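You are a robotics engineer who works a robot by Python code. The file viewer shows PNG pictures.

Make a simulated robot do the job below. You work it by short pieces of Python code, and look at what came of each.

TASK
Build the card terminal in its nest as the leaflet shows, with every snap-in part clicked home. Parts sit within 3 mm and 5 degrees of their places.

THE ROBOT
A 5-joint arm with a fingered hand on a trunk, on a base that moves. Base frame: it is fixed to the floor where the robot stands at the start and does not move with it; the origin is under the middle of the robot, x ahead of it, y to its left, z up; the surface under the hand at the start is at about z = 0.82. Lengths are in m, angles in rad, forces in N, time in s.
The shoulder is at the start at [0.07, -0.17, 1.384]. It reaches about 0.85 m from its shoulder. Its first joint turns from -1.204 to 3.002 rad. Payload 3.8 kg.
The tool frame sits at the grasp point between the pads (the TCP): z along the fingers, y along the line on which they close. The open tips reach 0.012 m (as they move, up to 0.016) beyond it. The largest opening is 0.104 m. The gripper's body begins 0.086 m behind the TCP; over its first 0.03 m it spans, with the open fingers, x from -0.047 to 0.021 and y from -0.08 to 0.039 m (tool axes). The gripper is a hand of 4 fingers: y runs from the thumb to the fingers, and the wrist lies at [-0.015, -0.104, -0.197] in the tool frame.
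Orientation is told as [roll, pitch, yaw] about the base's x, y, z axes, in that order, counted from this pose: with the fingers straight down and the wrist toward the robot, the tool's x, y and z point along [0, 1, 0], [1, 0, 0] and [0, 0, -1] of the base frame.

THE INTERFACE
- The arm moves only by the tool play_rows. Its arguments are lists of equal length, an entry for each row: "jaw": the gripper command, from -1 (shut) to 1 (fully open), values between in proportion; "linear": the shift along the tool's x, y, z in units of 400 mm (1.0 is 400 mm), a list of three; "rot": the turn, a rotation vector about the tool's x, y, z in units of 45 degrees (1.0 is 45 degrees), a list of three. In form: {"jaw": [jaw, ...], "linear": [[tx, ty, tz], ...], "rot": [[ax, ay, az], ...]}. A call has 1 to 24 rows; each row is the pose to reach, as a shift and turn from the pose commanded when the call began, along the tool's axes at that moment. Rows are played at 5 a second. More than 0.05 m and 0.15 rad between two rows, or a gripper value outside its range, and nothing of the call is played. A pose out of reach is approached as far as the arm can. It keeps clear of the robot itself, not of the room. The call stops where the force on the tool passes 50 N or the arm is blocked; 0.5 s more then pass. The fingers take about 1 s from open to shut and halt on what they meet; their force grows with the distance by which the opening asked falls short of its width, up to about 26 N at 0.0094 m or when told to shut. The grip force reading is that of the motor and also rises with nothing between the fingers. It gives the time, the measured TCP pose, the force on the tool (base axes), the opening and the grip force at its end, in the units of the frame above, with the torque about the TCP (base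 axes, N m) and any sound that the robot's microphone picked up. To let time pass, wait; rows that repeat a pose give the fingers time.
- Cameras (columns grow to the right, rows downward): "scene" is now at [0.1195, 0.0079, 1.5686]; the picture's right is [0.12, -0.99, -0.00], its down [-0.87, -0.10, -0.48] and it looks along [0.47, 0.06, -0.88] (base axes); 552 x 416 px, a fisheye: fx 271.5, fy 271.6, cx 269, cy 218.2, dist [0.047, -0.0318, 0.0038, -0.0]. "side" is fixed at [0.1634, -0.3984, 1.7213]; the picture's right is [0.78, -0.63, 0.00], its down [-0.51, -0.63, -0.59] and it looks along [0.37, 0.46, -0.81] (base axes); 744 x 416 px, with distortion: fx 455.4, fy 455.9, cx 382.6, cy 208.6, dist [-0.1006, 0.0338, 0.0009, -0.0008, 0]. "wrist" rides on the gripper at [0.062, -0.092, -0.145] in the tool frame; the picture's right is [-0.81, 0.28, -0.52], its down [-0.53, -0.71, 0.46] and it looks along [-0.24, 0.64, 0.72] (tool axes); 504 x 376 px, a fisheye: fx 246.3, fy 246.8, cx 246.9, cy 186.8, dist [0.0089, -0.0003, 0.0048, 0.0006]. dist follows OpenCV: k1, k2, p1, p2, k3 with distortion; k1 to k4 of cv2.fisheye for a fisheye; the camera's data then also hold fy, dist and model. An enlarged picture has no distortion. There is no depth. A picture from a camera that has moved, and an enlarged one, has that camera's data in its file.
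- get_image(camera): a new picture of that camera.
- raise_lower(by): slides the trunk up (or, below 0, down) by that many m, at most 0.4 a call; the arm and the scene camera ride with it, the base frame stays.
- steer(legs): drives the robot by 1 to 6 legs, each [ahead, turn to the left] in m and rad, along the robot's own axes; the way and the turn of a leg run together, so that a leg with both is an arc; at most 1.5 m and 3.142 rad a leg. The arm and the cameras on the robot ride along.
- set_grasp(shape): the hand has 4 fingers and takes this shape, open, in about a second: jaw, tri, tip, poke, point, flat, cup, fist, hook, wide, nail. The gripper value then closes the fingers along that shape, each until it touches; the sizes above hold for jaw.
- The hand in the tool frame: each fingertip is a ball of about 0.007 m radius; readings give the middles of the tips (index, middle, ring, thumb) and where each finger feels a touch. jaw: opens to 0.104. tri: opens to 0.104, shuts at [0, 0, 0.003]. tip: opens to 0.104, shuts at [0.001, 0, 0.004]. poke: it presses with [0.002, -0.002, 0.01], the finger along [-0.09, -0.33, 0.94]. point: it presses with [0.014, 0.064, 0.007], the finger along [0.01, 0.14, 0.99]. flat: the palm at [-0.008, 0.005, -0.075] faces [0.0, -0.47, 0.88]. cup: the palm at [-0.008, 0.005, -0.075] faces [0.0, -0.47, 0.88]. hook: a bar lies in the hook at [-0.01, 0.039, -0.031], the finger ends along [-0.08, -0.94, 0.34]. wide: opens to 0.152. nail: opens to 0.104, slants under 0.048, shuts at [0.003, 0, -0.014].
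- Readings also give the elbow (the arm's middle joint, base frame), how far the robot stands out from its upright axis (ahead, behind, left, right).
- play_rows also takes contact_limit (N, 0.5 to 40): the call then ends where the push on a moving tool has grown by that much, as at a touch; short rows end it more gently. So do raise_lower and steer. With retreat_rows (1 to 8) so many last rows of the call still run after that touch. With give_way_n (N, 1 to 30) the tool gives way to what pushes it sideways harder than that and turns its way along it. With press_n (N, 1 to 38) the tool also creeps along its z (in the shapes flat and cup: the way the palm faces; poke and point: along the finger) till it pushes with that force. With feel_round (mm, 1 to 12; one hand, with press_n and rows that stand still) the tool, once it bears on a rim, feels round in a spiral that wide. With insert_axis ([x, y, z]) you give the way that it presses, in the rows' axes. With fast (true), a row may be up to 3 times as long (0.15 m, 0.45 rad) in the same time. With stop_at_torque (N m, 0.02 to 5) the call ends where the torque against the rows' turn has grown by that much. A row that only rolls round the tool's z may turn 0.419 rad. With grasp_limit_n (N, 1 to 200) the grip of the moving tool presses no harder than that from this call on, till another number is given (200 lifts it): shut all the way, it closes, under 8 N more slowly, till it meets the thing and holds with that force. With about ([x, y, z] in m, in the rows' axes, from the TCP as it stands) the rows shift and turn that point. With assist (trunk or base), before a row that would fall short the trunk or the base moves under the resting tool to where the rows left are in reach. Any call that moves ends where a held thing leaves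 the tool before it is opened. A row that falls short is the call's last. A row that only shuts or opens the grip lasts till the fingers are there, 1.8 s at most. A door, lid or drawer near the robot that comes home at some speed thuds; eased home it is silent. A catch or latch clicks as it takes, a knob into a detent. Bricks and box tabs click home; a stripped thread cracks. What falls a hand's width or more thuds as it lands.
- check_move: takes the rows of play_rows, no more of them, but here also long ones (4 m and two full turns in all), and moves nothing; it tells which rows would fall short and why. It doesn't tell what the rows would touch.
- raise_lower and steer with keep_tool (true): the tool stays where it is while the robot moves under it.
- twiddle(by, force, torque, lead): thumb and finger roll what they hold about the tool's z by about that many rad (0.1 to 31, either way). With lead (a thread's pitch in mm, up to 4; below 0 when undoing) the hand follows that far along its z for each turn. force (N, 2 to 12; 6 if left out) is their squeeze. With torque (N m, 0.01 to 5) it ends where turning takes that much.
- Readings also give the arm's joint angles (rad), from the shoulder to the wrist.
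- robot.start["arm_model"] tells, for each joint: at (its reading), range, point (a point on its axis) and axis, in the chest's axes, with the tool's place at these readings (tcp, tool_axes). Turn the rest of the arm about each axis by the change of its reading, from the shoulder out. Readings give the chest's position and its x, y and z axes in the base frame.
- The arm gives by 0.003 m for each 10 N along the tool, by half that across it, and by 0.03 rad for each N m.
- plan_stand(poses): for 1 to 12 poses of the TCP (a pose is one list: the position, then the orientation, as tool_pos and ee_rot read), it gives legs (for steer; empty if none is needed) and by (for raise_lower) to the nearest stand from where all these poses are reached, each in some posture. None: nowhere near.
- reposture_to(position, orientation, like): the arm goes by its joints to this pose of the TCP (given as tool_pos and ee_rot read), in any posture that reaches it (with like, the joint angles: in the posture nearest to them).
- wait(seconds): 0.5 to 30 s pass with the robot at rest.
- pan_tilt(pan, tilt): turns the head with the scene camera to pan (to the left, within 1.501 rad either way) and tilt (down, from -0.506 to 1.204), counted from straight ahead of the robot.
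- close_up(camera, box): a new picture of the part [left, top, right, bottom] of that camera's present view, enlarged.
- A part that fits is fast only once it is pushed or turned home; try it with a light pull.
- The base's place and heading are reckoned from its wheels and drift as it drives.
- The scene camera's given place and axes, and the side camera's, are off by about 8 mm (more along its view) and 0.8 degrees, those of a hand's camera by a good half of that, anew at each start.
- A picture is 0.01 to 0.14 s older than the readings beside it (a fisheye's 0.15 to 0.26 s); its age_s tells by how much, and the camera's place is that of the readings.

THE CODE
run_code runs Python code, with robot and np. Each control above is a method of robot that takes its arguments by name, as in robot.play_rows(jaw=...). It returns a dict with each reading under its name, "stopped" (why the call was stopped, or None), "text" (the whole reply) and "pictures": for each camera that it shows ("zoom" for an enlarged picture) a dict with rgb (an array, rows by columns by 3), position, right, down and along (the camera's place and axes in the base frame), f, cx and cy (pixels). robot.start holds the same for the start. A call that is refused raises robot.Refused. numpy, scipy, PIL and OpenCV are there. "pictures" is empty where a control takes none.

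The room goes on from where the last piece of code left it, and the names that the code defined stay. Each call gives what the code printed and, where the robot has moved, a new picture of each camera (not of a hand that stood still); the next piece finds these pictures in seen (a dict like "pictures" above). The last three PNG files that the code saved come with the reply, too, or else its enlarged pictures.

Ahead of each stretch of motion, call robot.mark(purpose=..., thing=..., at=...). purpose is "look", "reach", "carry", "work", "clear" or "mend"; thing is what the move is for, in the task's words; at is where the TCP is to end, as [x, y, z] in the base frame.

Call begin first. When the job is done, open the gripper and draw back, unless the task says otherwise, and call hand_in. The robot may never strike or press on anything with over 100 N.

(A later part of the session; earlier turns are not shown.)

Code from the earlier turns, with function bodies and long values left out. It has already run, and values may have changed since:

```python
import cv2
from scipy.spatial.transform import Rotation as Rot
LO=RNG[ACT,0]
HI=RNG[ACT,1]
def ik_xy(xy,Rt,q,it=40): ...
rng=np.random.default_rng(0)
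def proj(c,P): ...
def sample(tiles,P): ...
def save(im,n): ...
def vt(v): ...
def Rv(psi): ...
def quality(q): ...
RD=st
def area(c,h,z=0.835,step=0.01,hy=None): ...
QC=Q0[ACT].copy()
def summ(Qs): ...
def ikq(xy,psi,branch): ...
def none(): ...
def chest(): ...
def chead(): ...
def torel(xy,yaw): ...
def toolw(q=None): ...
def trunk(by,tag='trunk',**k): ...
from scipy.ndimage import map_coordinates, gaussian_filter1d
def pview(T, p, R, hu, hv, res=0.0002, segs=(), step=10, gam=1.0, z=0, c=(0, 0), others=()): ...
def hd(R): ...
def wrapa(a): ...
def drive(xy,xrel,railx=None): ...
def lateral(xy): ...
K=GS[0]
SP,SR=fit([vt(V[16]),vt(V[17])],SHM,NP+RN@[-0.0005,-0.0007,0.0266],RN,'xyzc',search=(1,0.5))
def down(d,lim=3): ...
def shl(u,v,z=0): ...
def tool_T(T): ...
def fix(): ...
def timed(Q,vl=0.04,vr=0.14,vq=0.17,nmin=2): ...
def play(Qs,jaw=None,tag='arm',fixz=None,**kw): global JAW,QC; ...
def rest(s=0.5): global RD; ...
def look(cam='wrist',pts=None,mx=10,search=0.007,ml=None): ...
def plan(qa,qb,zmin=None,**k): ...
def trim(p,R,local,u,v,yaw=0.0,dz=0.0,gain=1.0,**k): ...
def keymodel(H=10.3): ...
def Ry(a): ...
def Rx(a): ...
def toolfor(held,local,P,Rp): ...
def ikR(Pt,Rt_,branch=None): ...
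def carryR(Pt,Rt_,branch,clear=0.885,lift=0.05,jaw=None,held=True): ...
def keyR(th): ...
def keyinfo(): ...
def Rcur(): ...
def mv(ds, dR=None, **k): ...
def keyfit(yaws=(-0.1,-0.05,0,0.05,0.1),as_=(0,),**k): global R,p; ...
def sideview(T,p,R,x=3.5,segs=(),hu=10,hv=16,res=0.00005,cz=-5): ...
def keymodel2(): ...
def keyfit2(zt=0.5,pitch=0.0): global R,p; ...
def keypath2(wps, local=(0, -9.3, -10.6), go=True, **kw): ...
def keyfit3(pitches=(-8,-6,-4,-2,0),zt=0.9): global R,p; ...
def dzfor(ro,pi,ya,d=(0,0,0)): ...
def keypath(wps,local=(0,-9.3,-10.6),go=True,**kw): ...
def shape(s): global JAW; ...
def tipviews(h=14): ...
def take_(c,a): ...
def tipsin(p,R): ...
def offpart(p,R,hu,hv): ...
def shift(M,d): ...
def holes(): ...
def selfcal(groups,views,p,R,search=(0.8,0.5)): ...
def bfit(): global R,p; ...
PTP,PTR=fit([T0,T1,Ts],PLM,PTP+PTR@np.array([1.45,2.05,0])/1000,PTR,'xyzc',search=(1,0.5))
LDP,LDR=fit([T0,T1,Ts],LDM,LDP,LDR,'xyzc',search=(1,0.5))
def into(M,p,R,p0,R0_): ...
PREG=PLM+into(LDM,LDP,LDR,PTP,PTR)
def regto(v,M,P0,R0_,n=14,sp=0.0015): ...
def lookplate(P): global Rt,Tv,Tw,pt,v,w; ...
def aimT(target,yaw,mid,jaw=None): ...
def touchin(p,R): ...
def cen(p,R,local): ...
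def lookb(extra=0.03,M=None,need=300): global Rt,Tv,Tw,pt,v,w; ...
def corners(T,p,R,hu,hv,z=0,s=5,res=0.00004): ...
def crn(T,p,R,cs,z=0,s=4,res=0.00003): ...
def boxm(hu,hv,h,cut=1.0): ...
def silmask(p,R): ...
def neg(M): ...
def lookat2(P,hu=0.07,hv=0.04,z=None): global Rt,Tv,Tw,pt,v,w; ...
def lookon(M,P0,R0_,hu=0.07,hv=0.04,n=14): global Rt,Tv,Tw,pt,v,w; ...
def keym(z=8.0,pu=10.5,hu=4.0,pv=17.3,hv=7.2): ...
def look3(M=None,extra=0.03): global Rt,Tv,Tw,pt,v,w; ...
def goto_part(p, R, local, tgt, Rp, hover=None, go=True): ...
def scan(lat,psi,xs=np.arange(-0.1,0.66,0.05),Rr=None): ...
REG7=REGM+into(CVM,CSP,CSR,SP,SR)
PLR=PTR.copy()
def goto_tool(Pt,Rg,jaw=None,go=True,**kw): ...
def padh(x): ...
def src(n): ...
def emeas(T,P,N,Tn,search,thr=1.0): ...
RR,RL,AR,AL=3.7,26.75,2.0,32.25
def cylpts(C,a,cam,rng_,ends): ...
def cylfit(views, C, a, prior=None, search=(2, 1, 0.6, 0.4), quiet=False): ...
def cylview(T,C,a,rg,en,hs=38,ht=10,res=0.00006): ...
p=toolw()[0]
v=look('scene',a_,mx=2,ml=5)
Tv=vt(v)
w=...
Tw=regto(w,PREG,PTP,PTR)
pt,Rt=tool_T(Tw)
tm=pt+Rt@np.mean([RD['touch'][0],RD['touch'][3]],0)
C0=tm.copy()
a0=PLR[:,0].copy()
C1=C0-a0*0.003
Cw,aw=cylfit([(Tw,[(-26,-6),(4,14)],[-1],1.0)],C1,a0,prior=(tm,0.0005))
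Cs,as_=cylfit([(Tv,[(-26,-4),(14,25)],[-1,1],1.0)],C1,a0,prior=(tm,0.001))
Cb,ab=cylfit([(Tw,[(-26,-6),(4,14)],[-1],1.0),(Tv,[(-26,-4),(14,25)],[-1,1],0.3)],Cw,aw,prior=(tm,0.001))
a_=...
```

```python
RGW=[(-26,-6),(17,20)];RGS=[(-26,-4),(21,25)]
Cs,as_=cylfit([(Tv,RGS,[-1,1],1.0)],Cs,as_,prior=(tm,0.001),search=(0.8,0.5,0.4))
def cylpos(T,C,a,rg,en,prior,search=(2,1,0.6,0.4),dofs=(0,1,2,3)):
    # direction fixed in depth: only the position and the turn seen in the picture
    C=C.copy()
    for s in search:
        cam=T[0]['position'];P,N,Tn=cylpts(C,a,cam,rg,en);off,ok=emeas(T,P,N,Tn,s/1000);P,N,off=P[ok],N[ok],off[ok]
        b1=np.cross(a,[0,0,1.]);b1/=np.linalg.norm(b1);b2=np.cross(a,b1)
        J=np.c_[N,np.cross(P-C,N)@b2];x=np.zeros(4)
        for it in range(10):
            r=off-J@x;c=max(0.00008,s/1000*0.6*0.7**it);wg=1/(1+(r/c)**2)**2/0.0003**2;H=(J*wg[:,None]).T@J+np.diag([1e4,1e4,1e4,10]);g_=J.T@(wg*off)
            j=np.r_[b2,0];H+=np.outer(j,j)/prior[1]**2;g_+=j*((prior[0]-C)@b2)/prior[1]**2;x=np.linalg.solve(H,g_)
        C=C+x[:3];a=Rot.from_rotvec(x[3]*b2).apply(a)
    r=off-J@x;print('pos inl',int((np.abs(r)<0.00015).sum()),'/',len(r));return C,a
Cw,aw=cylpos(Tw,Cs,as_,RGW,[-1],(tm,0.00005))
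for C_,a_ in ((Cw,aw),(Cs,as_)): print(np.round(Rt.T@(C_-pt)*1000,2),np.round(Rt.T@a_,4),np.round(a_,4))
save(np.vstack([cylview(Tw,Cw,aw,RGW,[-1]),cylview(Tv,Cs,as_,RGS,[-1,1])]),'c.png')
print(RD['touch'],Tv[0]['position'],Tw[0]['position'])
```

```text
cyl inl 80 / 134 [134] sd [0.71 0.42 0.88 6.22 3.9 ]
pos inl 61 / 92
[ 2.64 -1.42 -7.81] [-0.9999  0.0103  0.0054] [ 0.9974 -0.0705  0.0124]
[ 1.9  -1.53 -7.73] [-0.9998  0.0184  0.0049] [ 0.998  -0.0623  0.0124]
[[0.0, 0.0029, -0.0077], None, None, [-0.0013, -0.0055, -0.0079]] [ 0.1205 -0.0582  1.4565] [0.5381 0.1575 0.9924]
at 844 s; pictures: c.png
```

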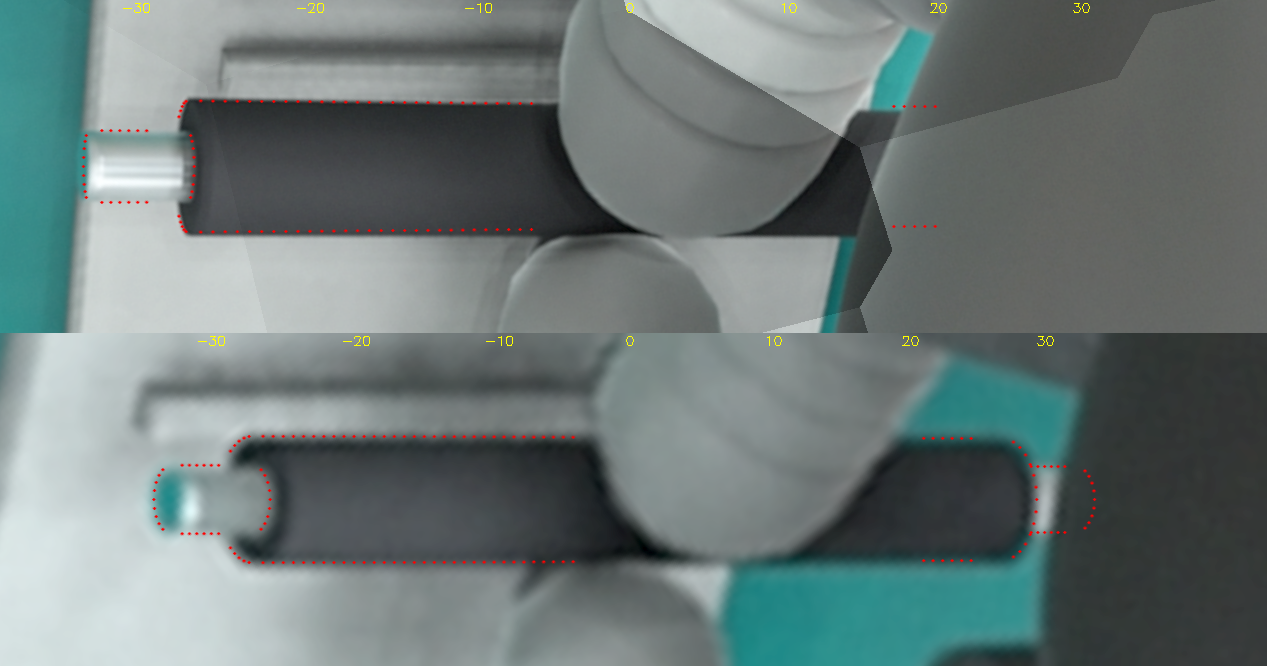

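```python
RR=3.78;RGW=[(-26,-6),(12,15.5)]
aw0=Rt@np.array([-0.9997,0.022,0.005])
Cw,aw=cylpos(Tw,Cw,aw0,RGW,[-1],(tm,0.00005),search=(0.8,0.6,0.4,0.3))
print(np.round(Rt.T@(Cw-pt)*1000,2),np.round(Rt.T@aw,4),np.round(aw,4))
save(cylview(Tw,Cw,aw,RGW,[-1]),'c.png')
HPL=(Rt.T@(Cw-pt),Rt.T@aw)
# plan
tgt=shl(48.25,0,11)
for pitch in (0,8,12):
    Rg=Rv(hd(SR)+np.pi)
    Rg=SR@Ry(np.radians(pitch))@SR.T@Rg
    print('pitch',pitch,'tool y in shell',np.round(SR.T@Rg[:,1],3),'tool x',np.round(SR.T@Rg[:,0],3))
    c,Rc=chest();print(torel(tgt,0))
    for x in (0.38,0.40,0.415,0.43,0.45):
        o=ik_xy((x,lateral(tgt)),Rc.T@Rg,ikq((0.415,lateral(tgt)),wrapa(hd(SR)+np.pi-chead()),'fan'),80)
        if o is not None: print(x,np.round(o[0],2),'z %.3f'%o[1],np.round(quality(o[0])[1],2),'margin %.2f'%quality(o[0])[2])
print(LO,HI)
```

```text
pos inl 66 / 102
[ 2.63 -1.29 -7.82] [-0.9998  0.0148  0.0055] [ 0.9977 -0.0659  0.012 ]
pitch 0 tool y in shell [-1. -0.  0.] tool x [-0.    -1.    -0.001]
(array([ 0.2153, -0.4965]), np.float64(-1.5198036669623312))
0.38 [-1.15  2.07  1.11  1.21  0.64] z -0.348 [ 1.21 -0.63] margin 0.00
0.4 [-1.11  2.1   1.07  1.27  0.69] z -0.321 [ 1.45 -0.72] margin 0.04
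0.415 [-1.08  2.13  1.04  1.32  0.73] z -0.298 [ 1.71 -0.83] margin 0.07
0.43 [-1.04  2.16  1.    1.38  0.77] z -0.270 [ 2.1  -0.99] margin 0.11
0.45 [-0.98  2.2   0.92  1.5   0.84] z -0.218 [ 3.27 -1.52] margin 0.17
pitch 8 tool y in shell [-0.99  -0.     0.139] tool x [-0.    -1.    -0.001]
(array([ 0.2153, -0.4965]), np.float64(-1.5198036669623312))
0.38 [-1.05  2.03  1.03  1.45  0.68] z -0.291 [ 1.64 -0.96] margin 0.10
0.4 [-0.99  2.07  0.98  1.52  0.75] z -0.253 [ 2.19 -1.22] margin 0.16
0.415 [-0.94  2.1   0.93  1.6   0.81] z -0.214 [ 3.11 -1.68] margin 0.21
0.43 [-0.84  2.16  0.84  1.74  0.9 ] z -0.143 [ 9.54 -5.07] margin 0.27
pitch 12 tool y in shell [-0.978 -0.     0.208] tool x [-0.    -1.    -0.001]
(array([ 0.2153, -0.4965]), np.float64(-1.5198036669623312))
0.38 [-0.99  2.02  0.98  1.58  0.72] z -0.255 [ 2.04 -1.25] margin 0.17
0.4 [-0.91  2.06  0.93  1.67  0.81] z -0.205 [ 3.25 -1.89] margin 0.25
0.415 [-0.77  2.13  0.83  1.84  0.94] z -0.114 [ 33.81 -19.17] margin 0.17
[-1.1519 -0.4014  0.0349 -2.0071 -3.002 ] [2.9671 2.5656 2.5133 2.0071 3.002 ]
at 844 s; pictures: c.png
```

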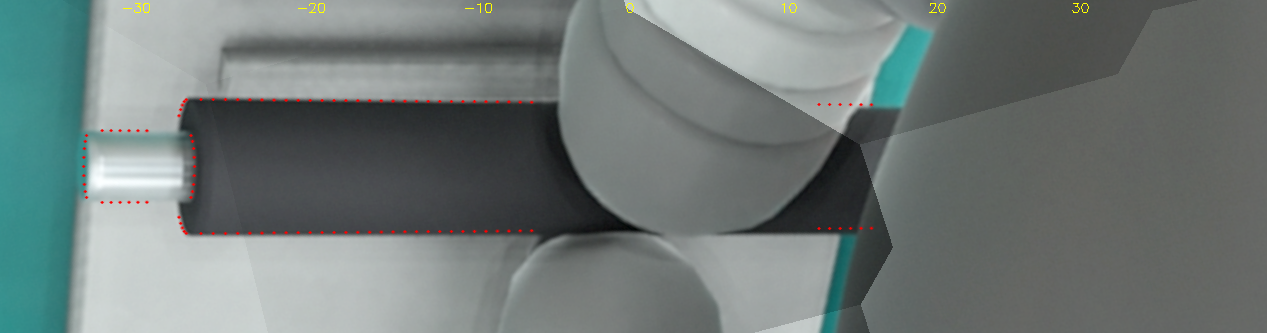

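```python
HPL=(np.array([2.63,-1.35,-7.82])/1000,np.array([-0.9997,0.021,0.005]))
def rollR(pitch):
    # tool attitude that lays the held roller along the shell's v, index finger toward -u and raised by pitch
    a=-HPL[1]/np.linalg.norm(HPL[1]);y=np.array([0,1.,0]);y-=a*(a@y);y/=np.linalg.norm(y);Rl=np.c_[a,y,np.cross(a,y)]
    Rg=SR@Ry(np.radians(pitch))@np.array([[0,-1,0],[-1,0,0],[0,0,-1.]]).T
    return Rg@Rl.T
Rg=rollR(8);print(np.round(SR.T@Rg,3))
c,Rc=chest();lat=lateral(tgt);XR=0.378
qb=ik_xy((XR,lat),Rc.T@Rg,ikq((0.4,lat),wrapa(hd(SR)+np.pi-chead()),'fan'),80)[0]
Qs=timed(plan(QC,qb));P=summ(Qs);print(np.round(np.array([toolw(q)[0] for q in Qs]),3));print(qb,quality(qb))
none()
```

```text
[[-0.021 -0.99  -0.139]
 [-1.     0.021  0.005]
 [-0.002  0.139 -0.99 ]]
14 rows; min [ 0.378  -0.5367 -0.4028] max [ 0.4289 -0.4965 -0.2955] tilt 8.0
[[0.611 0.24  0.85 ]
 [0.611 0.247 0.862]
 [0.608 0.248 0.872]
 [0.604 0.247 0.88 ]
 [0.601 0.244 0.887]
 [0.597 0.24  0.895]
 [0.594 0.236 0.903]
 [0.591 0.231 0.911]
 [0.59  0.227 0.919]
 [0.589 0.223 0.927]
 [0.588 0.22  0.936]
 [0.583 0.215 0.945]
 [0.574 0.205 0.954]
 [0.569 0.199 0.958]]
[-1.0465  2.0167  1.0422  1.4282  0.6917] (np.float64(0.09018633270034303), array([ 1.5794, -0.9332]), np.float64(0.10543221938258185))
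at 844 s; pictures: none, as the robot has not moved
```

```python
robot.mark(purpose='carry',thing='platen roller',at=list(np.array(RD['tool_pos'])+(shl(48.25,0,18)-toolw()[0])))
play(Qs)
assert RD['grip_force']>2 and RD['gripper_width']>0.001
drive(tgt,XR);rest(1.0);fix()
Pt=shl(48.25,0,0)-Rg@HPL[0]
print('tool',toolw()[0],'target xy',Pt)
qb=ikR(Pt,Rg);print(qb-QC,toolw(qb)[0])
print(RD.get('touch'))
```

```text
arm [0.544, 0.2368, 0.9571] F [-0.3, 0.6, -0.9] w 0.0028 g 6.2 | touch: [[0.0, 0.003, -0.0077], -, -, [-0.0009, -0.0061, -0.0082]]
  dq [-3. -1.  5. -4. -8.] chest z 1.2544
drive -0.153 turn -0.018 lat 0.005
steer [0.5524, 0.0744, 0.9549] F [-0.7, 0.6, 0.2] w 0.0028 g 6.0 | touch: [[-0.0002, 0.0035, -0.0078], -, -, [-0.0017, -0.0051, -0.0076]]
  odo [0.0566, -0.309, 1.581] chest [0.0591, -0.3066, 1.2538] q [-1.049, 2.016, 0.0, 1.047, 0.0, 1.422, 0.686]
rest z 0.9559 w 0.0028 g 5.6 ['mean force: [-0.07, 0.12, 0.05]', 'touch: [[0.0001, 0.0026, -0.0075], -, -, [-0.001, -0.0052, -0.0074]]']
fix 113 103 104 good 92 stand [  9.4   8.3 -76.3] chest [ 0.045  -0.3034  1.2544] heading 86.1
tool [0.5657 0.0403 0.9587] target xy [0.5584 0.0398 0.8509]
[-0.0079  0.0057  0.0297 -0.0257 -0.0136] [0.5584 0.0398 0.9517]
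[[0.0001, 0.0026, -0.0075], None, None, [-0.001, -0.0052, -0.0074]]
at 850 s; pictures: scene, wrist, side, 5636_zoom.png, 5637_zoom.png, 5638_zoom.png
```

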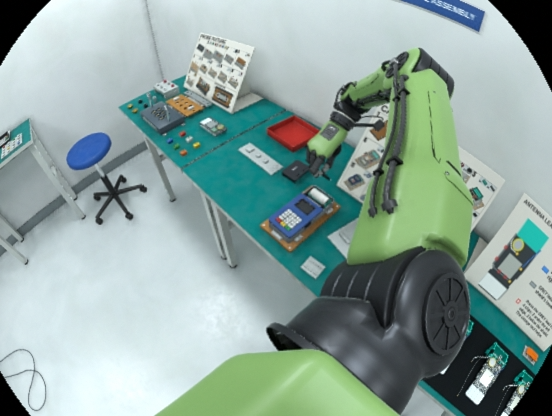

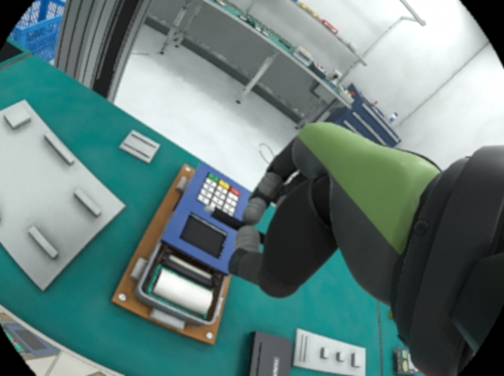

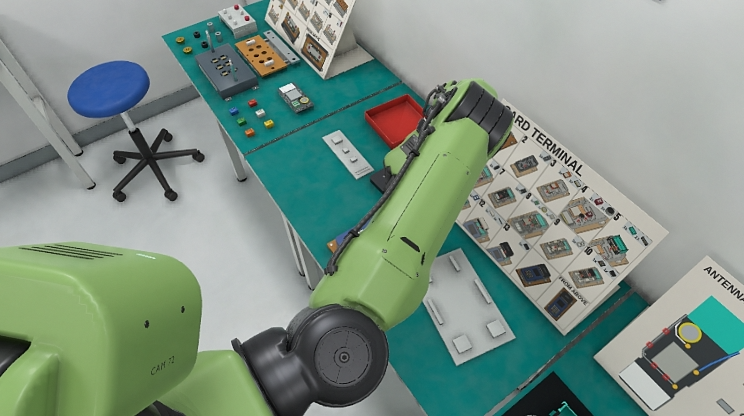

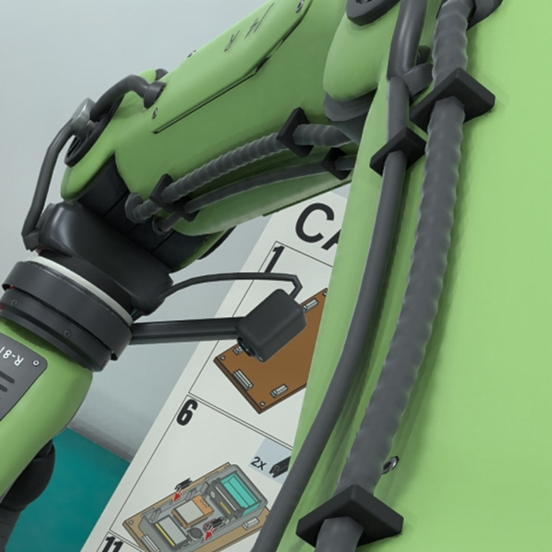

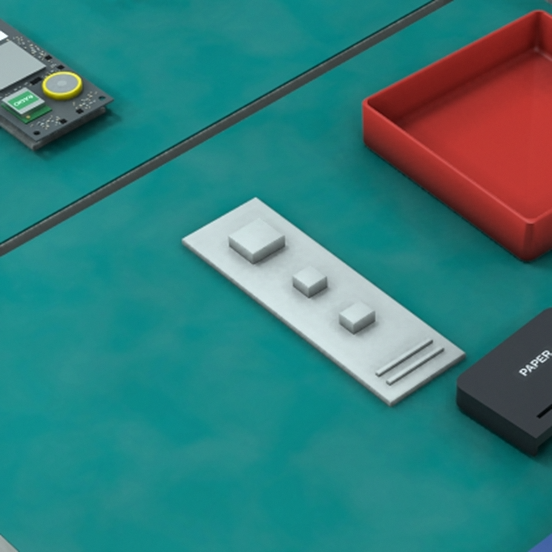

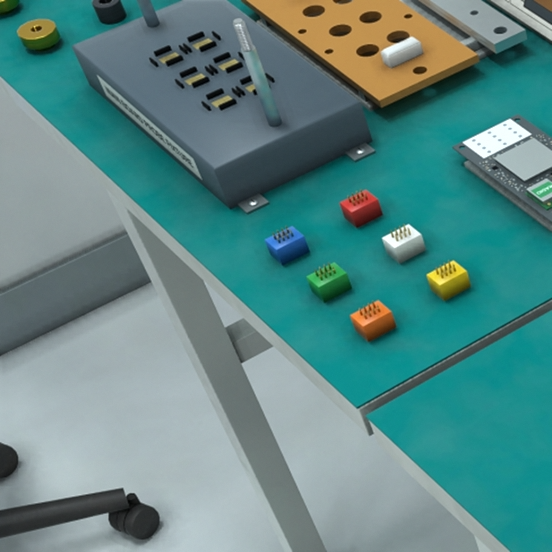

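```python
trunk(-0.076);rest()
look3(REG7)
Cp=pt+Rt@HPL[0];ap=Rt@HPL[1]
print('roller in shell',np.round((Cp-SP)@SR/K*1000,2),np.round(SR.T@ap,4))
save(np.vstack([cylview(Tw,Cp,ap,RGW,[-1]),cylview(Tv,Cp,ap,[(-26,26)],[-1,1])]),'c.png')
save(np.hstack([pview(Tw,SP,SR,32,45,res=0.00012,segs=REG7,c=(62,0),z=2,gam=0.7),pview(Tv,SP,SR,32,45,res=0.00012,segs=REG7,c=(62,0),z=2,gam=0.7)]),'p.png')
```

```text
trunk [0.5521, 0.0759, 0.8801] F [0.6, 0.5, 0.1] w 0.0028 g 6.0 | touch: [[-0.0002, 0.0033, -0.0083], -, -, [-0.0017, -0.0052, -0.0077]]
  chest z 1.1774 moved -0.0770 dq [-1. -1.  2. -0. -4.]
rest z 0.8806 w 0.0028 g 6.3 ['mean force: [-0.37, 0.03, -0.03]', 'touch: [[0.0003, 0.0027, -0.0074], -, -, [-0.001, -0.0051, -0.0075]]']
scene 109 108 good 99 d [ 0.1 -0.2  0.1 -0.  -0.7 -1. ] stand [ 10.1   8.5 -76.1]
wrist 8 7 good 5 d [-0.3  0.9  0.7 -0.3  0.2  0.8] stand [  9.8   8.6 -76.9]
 regto wrist inl 823 shift [ 0.53  0.05 -0.24] [-0.1  0.3 -8.6]
 reg scene inl 1023 shift [-0.54 -0.05  0.02] [ 0.   0.  -5.9]
 tips in shell [[45.3, -1.7, 35.5], [63.8, -0.7, 35.8]] tool yaw 178.40
roller in shell [53.6  -0.14 30.18] [0.0068 0.9999 0.0013]
at 852 s; pictures: scene, wrist, side, c.png, p.png
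```

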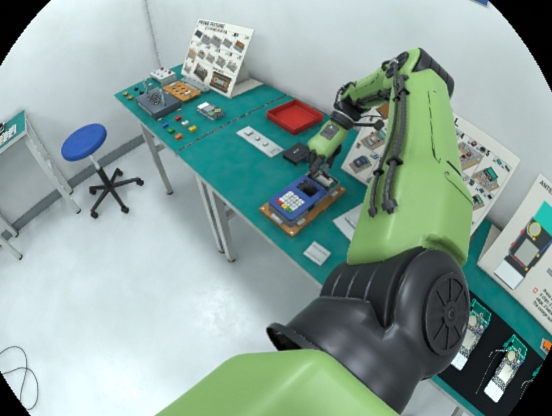

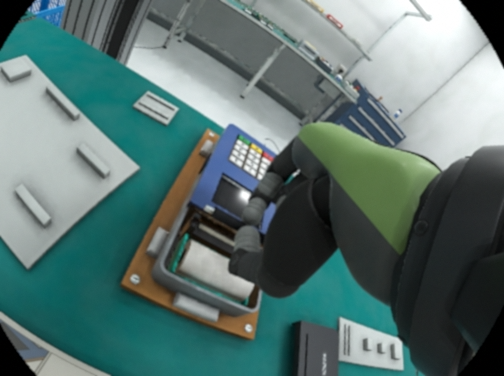

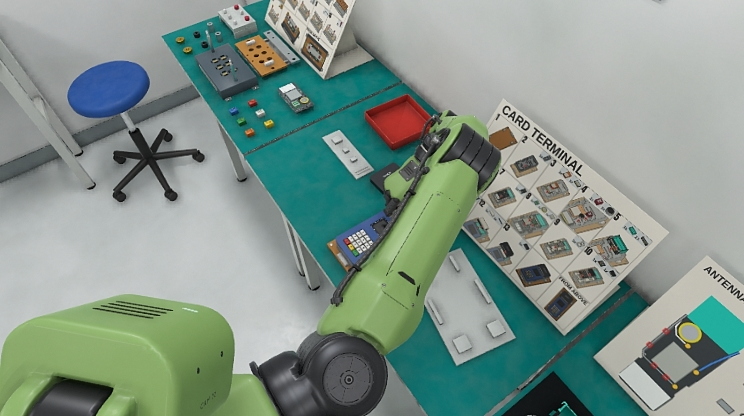

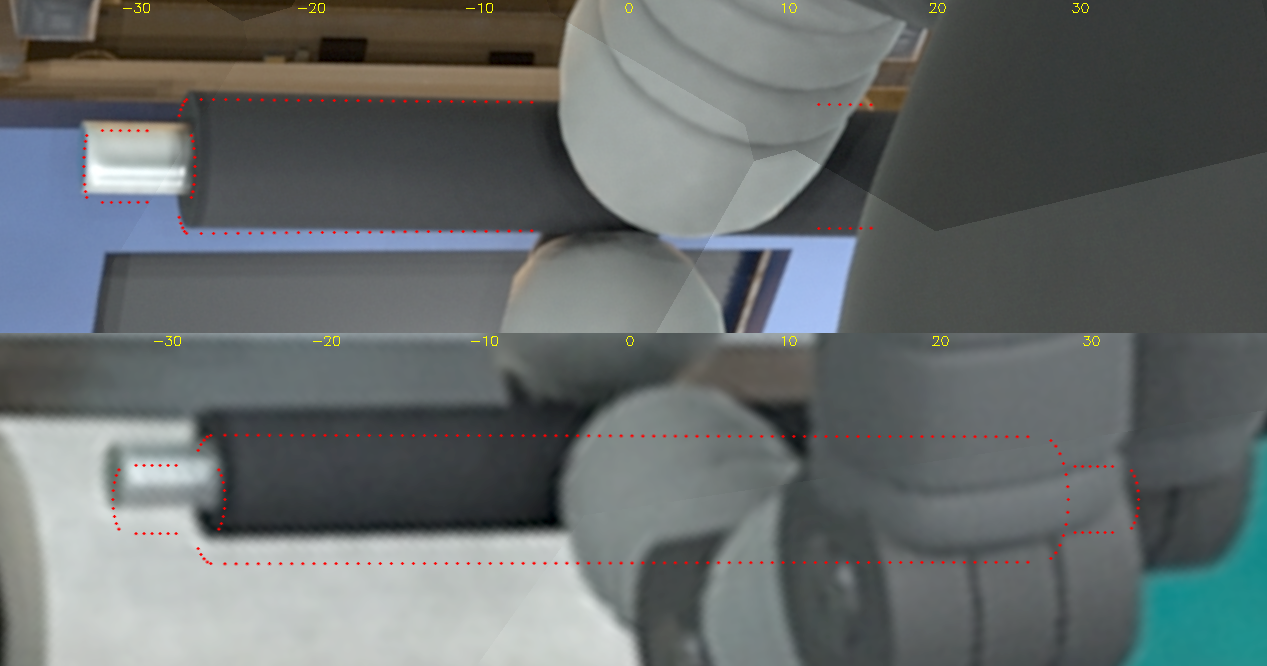

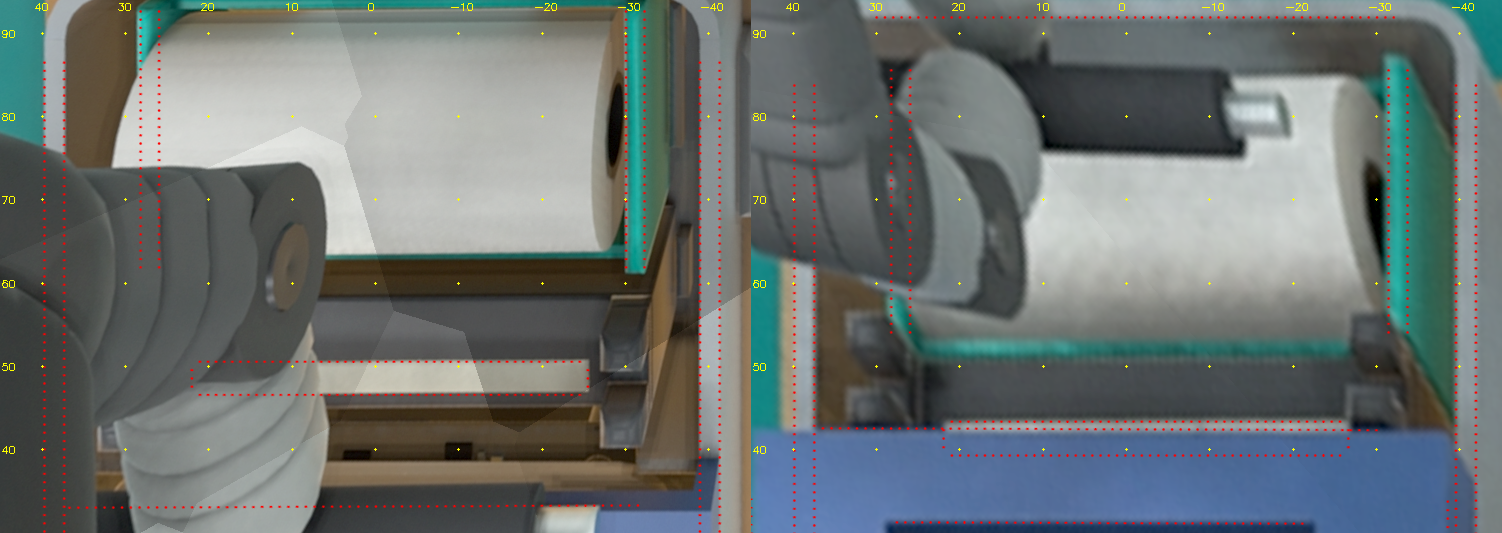

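```python
RGS=[(-26,-6)]
def rfit(C,a,search=(2,1,0.6,0.4,0.3)):
    C,a=cylfit([(Tw,RGW,[-1],1.0),(Tv,RGS,[-1],0.6)],C,a,search=search)
    s=(C-SP)@SR/K*1000;d=SR.T@a;d=d*np.sign(d[1])
    print('roller in shell',np.round(s,2),'axis',np.round(d,4),'ends',np.round(s-29*d,2),np.round(s+29*d,2),'| in tool',np.round(Rt.T@(C-pt)*1000,2),np.round(Rt.T@a,4))
    save(np.vstack([cylview(Tw,C,a,RGW,[-1]),cylview(Tv,C,a,RGS,[-1])]),'c.png');return C,a
d=Cp-Tw[0]['position'];d/=np.linalg.norm(d)
Cp2,ap2=rfit(Cp-d*0.0018,ap)
print((Tw[0]['position']-SP)@SR*1000,(Tv[0]['position']-SP)@SR*1000)
```

```text
cyl inl 168 / 198 [102, 96] sd [0.13 0.1  0.15 7.25 6.34]
roller in shell [54.69 -0.45 31.73] axis [0.0004 0.9997 0.026 ] ends [ 54.68 -29.44  30.97] [54.7  28.54 32.48] | in tool [ 2.91 -2.22 -9.52] [-0.9994  0.0308 -0.0186]
[159.7969 -61.0053 154.1419] [-380.9058 -273.3468  524.128 ]
at 852 s; pictures: c.png
```

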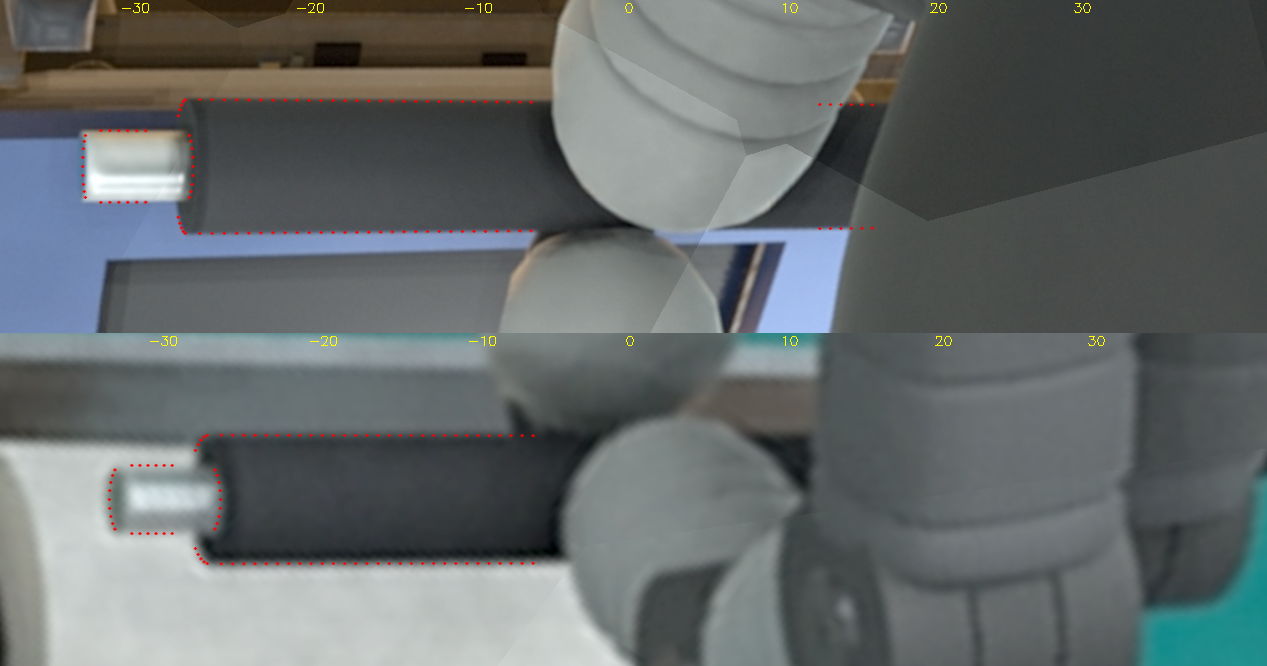

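```python
def rframe(a):
    y=a*np.sign(a@SR[:,1]);x=np.cross(y,SR[:,2]);x/=np.linalg.norm(x);return np.c_[x,y,np.cross(x,y)]
HPL=(Rt.T@(Cp2-pt),Rt.T@ap2)
dz=goto_part(Cp2,rframe(ap2),(0,0,0),(48.25,0,14.5),SR)
down(dz,3);rest()
look3(REG7)
Cp2,ap2=rfit(pt+Rt@HPL[0],Rt@HPL[1],search=(1.2,0.8,0.5,0.3))
save(np.hstack([pview(Tw,SP,SR,25,45,res=0.00012,segs=REG7,c=(52,0),z=4,gam=0.7),pview(Tv,SP,SR,25,45,res=0.00012,segs=REG7,c=(52,0),z=4,gam=0.7)]),'p.png')
```

```text
rows 1 z path [-1.6] left above target 15.8
path [0.5457, 0.0735, 0.8777] F [-0.2, -0.8, -0.2] w 0.0028 g 6.8 | touch: [[0.0006, 0.0018, -0.008], -, -, [-0.0002, -0.0052, -0.0077]]
  dq [-3. -1.  3. -4. -5.] chest z 1.1774
trunk [0.5474, 0.0729, 0.8634] F [1.0, -0.5, 0.1] w 0.0022 g 6.1 | touch: [[0.0004, 0.0014, -0.0077], -, -, [0.0009, -0.0058, -0.0073]]
  chest z 1.1624 moved -0.0150 dq [-1. -3.  1.  0. -5.]
rest z 0.8635 w 0.0022 g 5.9 ['mean force: [-0.2, 0.19, -0.03]', 'touch: [[-0.0001, 0.0027, -0.0077], -, -, [0.0002, -0.0055, -0.0062]]']
scene 113 109 good 100 d [ 0.5 -0.1  0.1 -0.  -0.9 -1.3] stand [  9.2   8.3 -76.2]
wrist 7 7 good 5 d [ 0.3  0.6  1.   0.1 -0.2  0.6] stand [  8.6   8.5 -76.5]
 regto wrist inl 692 shift [ 0.56 -0.01 -0.31] [-0.1  0.1 -7.1]
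 reg scene inl 802 shift [-0.61  0.06  0.03] [ 0.  -0.1 -4.2]
 tips in shell [[40.5, -1.1, 20.6], [58.6, -0.0, 17.8]] tool yaw 178.14
cyl inl 60 / 112 [77, 35] sd [ 0.23  0.1   0.26 11.49  9.99]
roller in shell [48.07 -1.13 14.35] axis [-0.0104  0.9995 -0.029 ] ends [ 48.37 -30.11  15.19] [47.77 27.86 13.51] | in tool [ 3.62 -1.64 -8.82] [-0.9992  0.0383  0.0116]
at 855 s; pictures: scene, wrist, side, c.png, p.png
```

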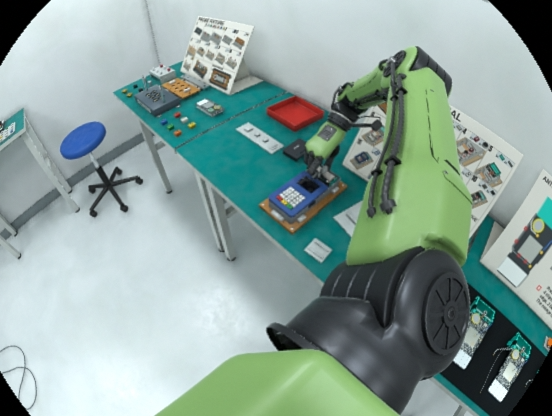

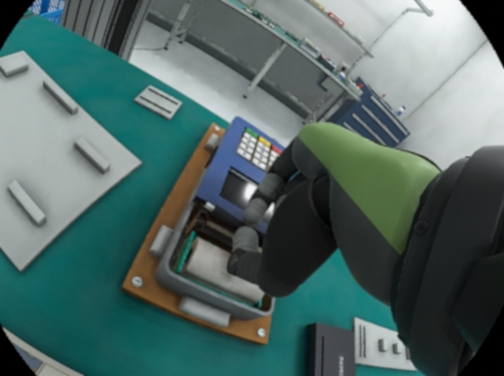

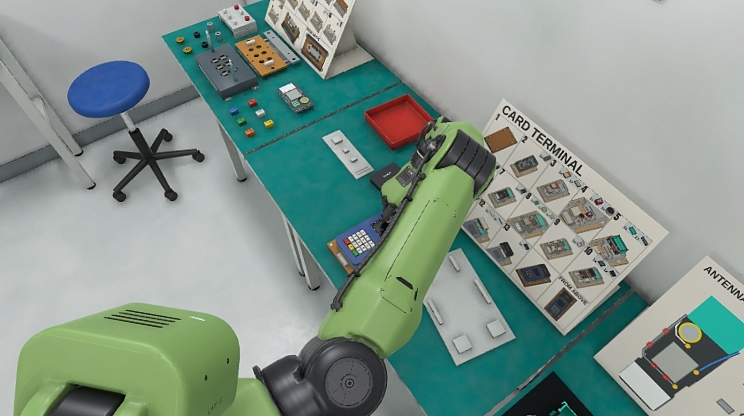

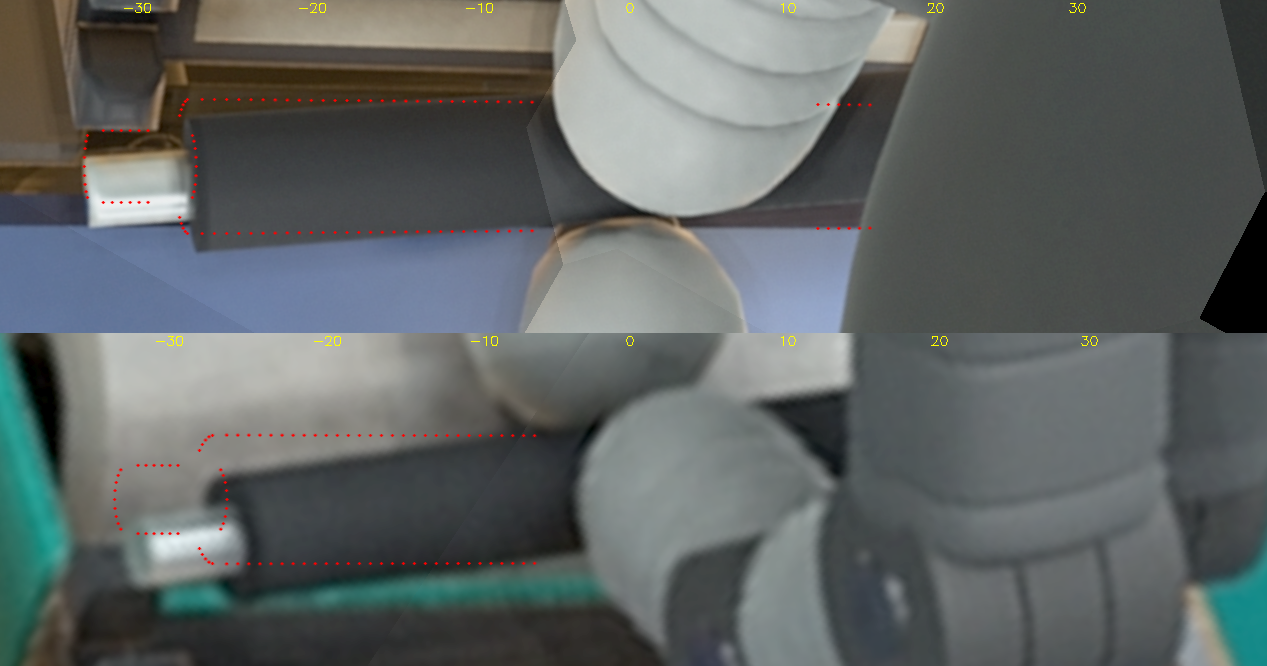

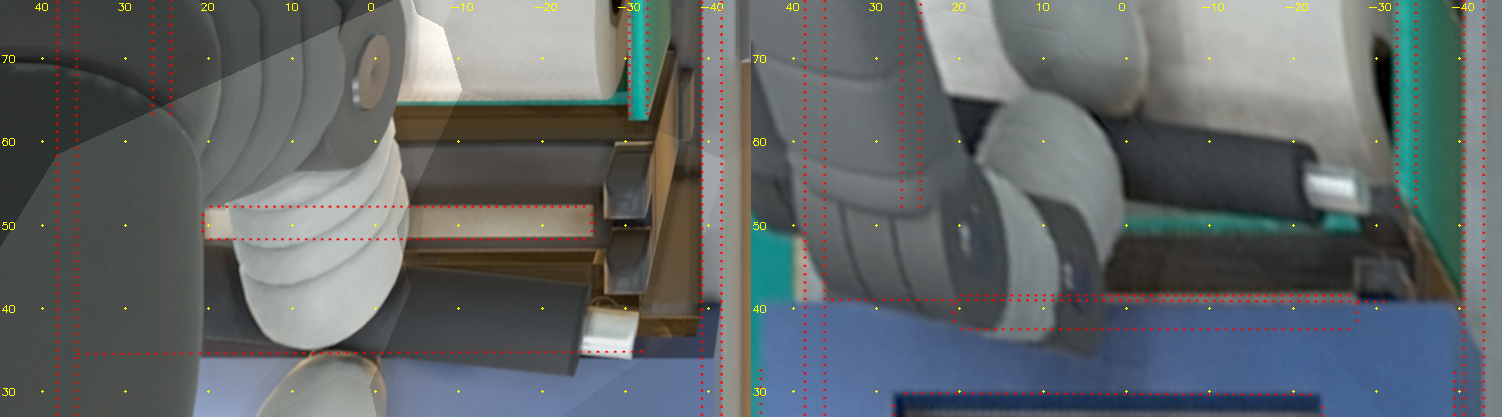

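```python
def rsearch(C,a,n=40):
    best=(-1,)
    for i in range(n):
        C1=C+rng.normal(size=3)*0.0007*(i>0);a1=Rot.from_rotvec(SR@(rng.normal(size=3)*[0.05,0,0.07])*(i>0)).apply(a)
        try: q=cylfit([(Tw,RGW,[-1],1.0),(Tv,RGS,[-1],0.6)],C1,a1,search=(1.5,1,0.6,0.4),quiet=True)
        except Exception: continue
        if cylfit.inl>best[0]: best=(cylfit.inl,)+q
    return rfit(best[1],best[2],search=(0.5,0.3))
Cp2,ap2=rsearch(Cp2,Rot.from_rotvec(SR@np.array([0,0,-0.09])).apply(ap2))
print(RD['fingertips'],RD['touch'],RD['time'])
```

```text
cyl inl 156 / 188 [101, 87] sd [0.14 0.09 0.16 7.58 6.73]
roller in shell [49.29 -1.1  14.78] axis [0.1215 0.9923 0.0234] ends [ 45.76 -29.88  14.1 ] [52.81 27.68 15.46] | in tool [ 3.57 -2.79 -9.42] [-0.9946 -0.0852 -0.0586]
[[0.004, 0.0068, -0.014], [-0.0094, -0.002, -0.0587], [-0.0247, -0.0042, -0.0652], [0.0023, -0.0116, -0.0138]] [[-0.0001, 0.0027, -0.0077], None, None, [0.0002, -0.0055, -0.0062]] 854.8
at 855 s; pictures: c.png
```

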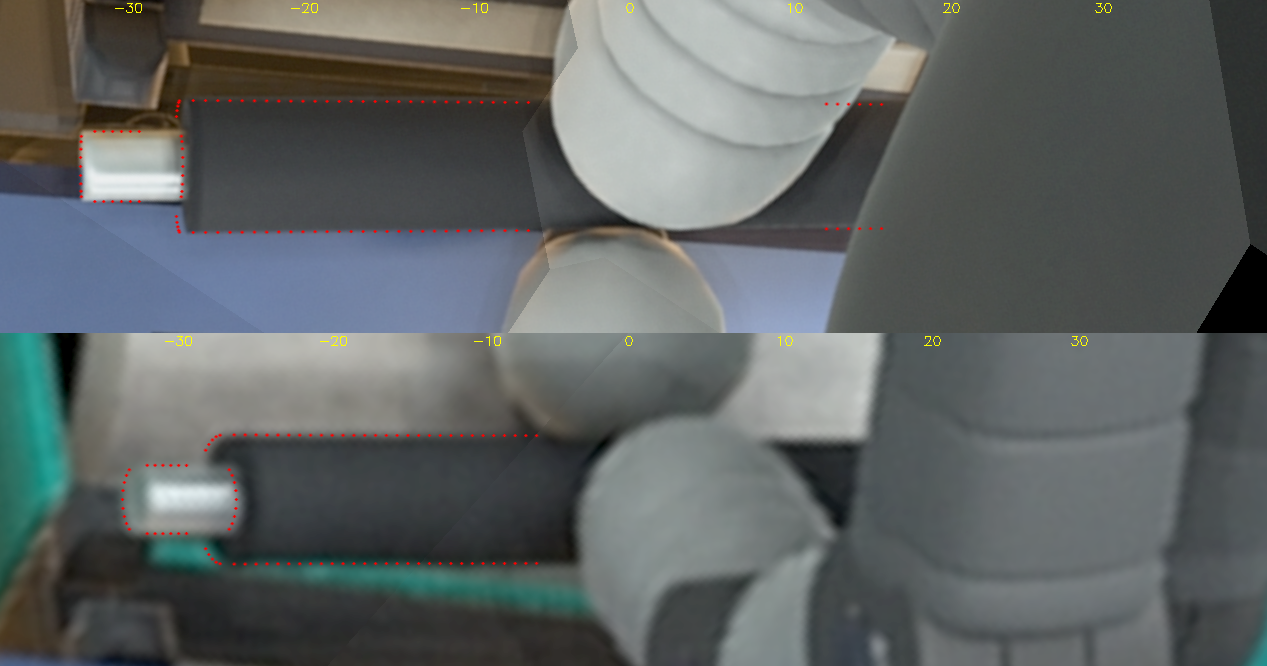

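```python
HPL=(Rt.T@(Cp2-pt),Rt.T@ap2)
dz=goto_part(Cp2,rframe(ap2),(0,0,0),(48.25,0,14.8),SR,go=False)
Pw,Rw=toolw();D=SR@rframe(ap2).T;T_=shl(48.25,0,14.8);Pn=Pw+(T_+D@(pt-Cp2)-pt);qb=ikR(Pn,D@Rw);print(qb,quality(qb),QC)
# alternative: keep the height by tilting about the roller's own axis
for pa in (-4,-2,0,2,4):
    Rp=SR@Ry(np.radians(pa));D=Rp@rframe(ap2).T;Pn=Pw+(T_+D@(pt-Cp2)-pt);qb=ikR(Pn,D@Rw);print(pa,'dz %.1f'%((toolw(qb)[0][2]-Pn[2])*1000),np.round(qb,3))
none()
```

```text
rows 3 z path [2.5 5.  7.5] left above target 7.6
[-1.1081  2.0963  1.0018  1.5136  0.6447] (np.float64(0.08765490610752097), array([ 1.7086, -0.9012]), np.float64(0.043797136591497976)) [-1.0529  2.0311  1.0583  1.4205  0.7142]
Traceback (most recent call last):
  File "code326", line 6, in <module>
    Rp=SR@Ry(np.radians(pa));D=Rp@rframe(ap2).T;Pn=Pw+(T_+D@(pt-Cp2)-pt);qb=ikR(Pn,D@Rw);print(pa,'dz %.1f'%((toolw(qb)[0][2]-Pn[2])*1000),np.round(qb,3))
                                                                            ~~~^^^^^^^^^
  File "code142", line 7, in ikR
    q=ik_xy(rel,Rr,QC if branch is None else ikq(rel,yaw_of(Rr),branch),80)[0];assert np.all(q>LO) and np.all(q<HI),q
                                                                                      ^^^^^^^^^^^^^^^^^^^^^^^^^^^^^
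AssertionError: [-1.1609  2.1149  1.0396  1.3941  0.627 ]
at 855 s; pictures: none, as the robot has not moved
```

```python
dz=goto_part(Cp2,rframe(ap2),(0,0,0),(48.25,0,12.5),SR)
down(dz,3);rest()
look3(REG7)
Cp2,ap2=rsearch(pt+Rt@HPL[0],Rt@HPL[1],n=20)
print(RD['fingertips'],RD['touch'])
save(np.hstack([pview(Tw,SP,SR,25,45,res=0.00012,segs=REG7,c=(52,0),z=4,gam=0.7),pview(Tv,SP,SR,25,45,res=0.00012,segs=REG7,c=(52,0),z=4,gam=0.7)]),'p.png')
```

```text
rows 3 z path [2.5 5.  7.5] left above target 9.9
path [0.5443, 0.075, 0.8704] F [0.1, 0.4, -0.2] w 0.0018 g 5.9 | touch: [[-0.0003, 0.0024, -0.0074], -, -, [0.0001, -0.0062, -0.0067]]
  dq [ 1. -3.  7. -8. -3.] chest z 1.1626
trunk [0.5457, 0.0752, 0.861] F [0.1, 0.3, 0.7] w 0.0019 g 5.9 | touch: [[-0.0005, 0.0023, -0.0082], -, -, [-0.0017, -0.0057, -0.0068]]
  chest z 1.1533 moved -0.0093 dq [  0.  -3.   7. -10.  -3.]
rest z 0.861 w 0.0019 g 6.0 ['mean force: [-0.01, -0.01, -0.13]', 'touch: [[0.0001, 0.0031, -0.0086], -, -, [-0.0007, -0.0045, -0.0064]]']
scene 121 119 good 110 d [ 0.5  0.1 -0.1 -0.  -0.9 -1.3] stand [  9.4   8.4 -76.2]
wrist 4 6 good 2 d [-0.   0.5  0.7  0.2  0.3  1.8] stand [  7.8   9.  -75.2]
 regto wrist inl 787 shift [-0.62  2.79 -2.01] [-0.1  0.1 -6.5]
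 reg scene inl 903 shift [-0.58  0.   -0.02] [-0.2  0.  -5.8]
 tips in shell [[37.7, -0.1, 17.4], [56.8, 2.5, 15.7]] tool yaw -175.29
cyl inl 175 / 190 [99, 91] sd [0.11 0.08 0.13 6.51 5.57]
roller in shell [47.36  0.73 12.62] axis [-0.0884  0.9958  0.0257] ends [ 49.93 -28.15  11.87] [44.8  29.6  13.36] | in tool [ 3.15 -2.46 -9.38] [-0.9976  0.0097 -0.0686]
[[0.0033, 0.0079, -0.0128], [-0.0094, -0.002, -0.0587], [-0.0247, -0.0042, -0.0652], [0.0023, -0.0116, -0.0138]] [[0.0001, 0.0031, -0.0086], None, None, [-0.0007, -0.0045, -0.0064]]
at 857 s; pictures: scene, wrist, side, c.png, p.png
```

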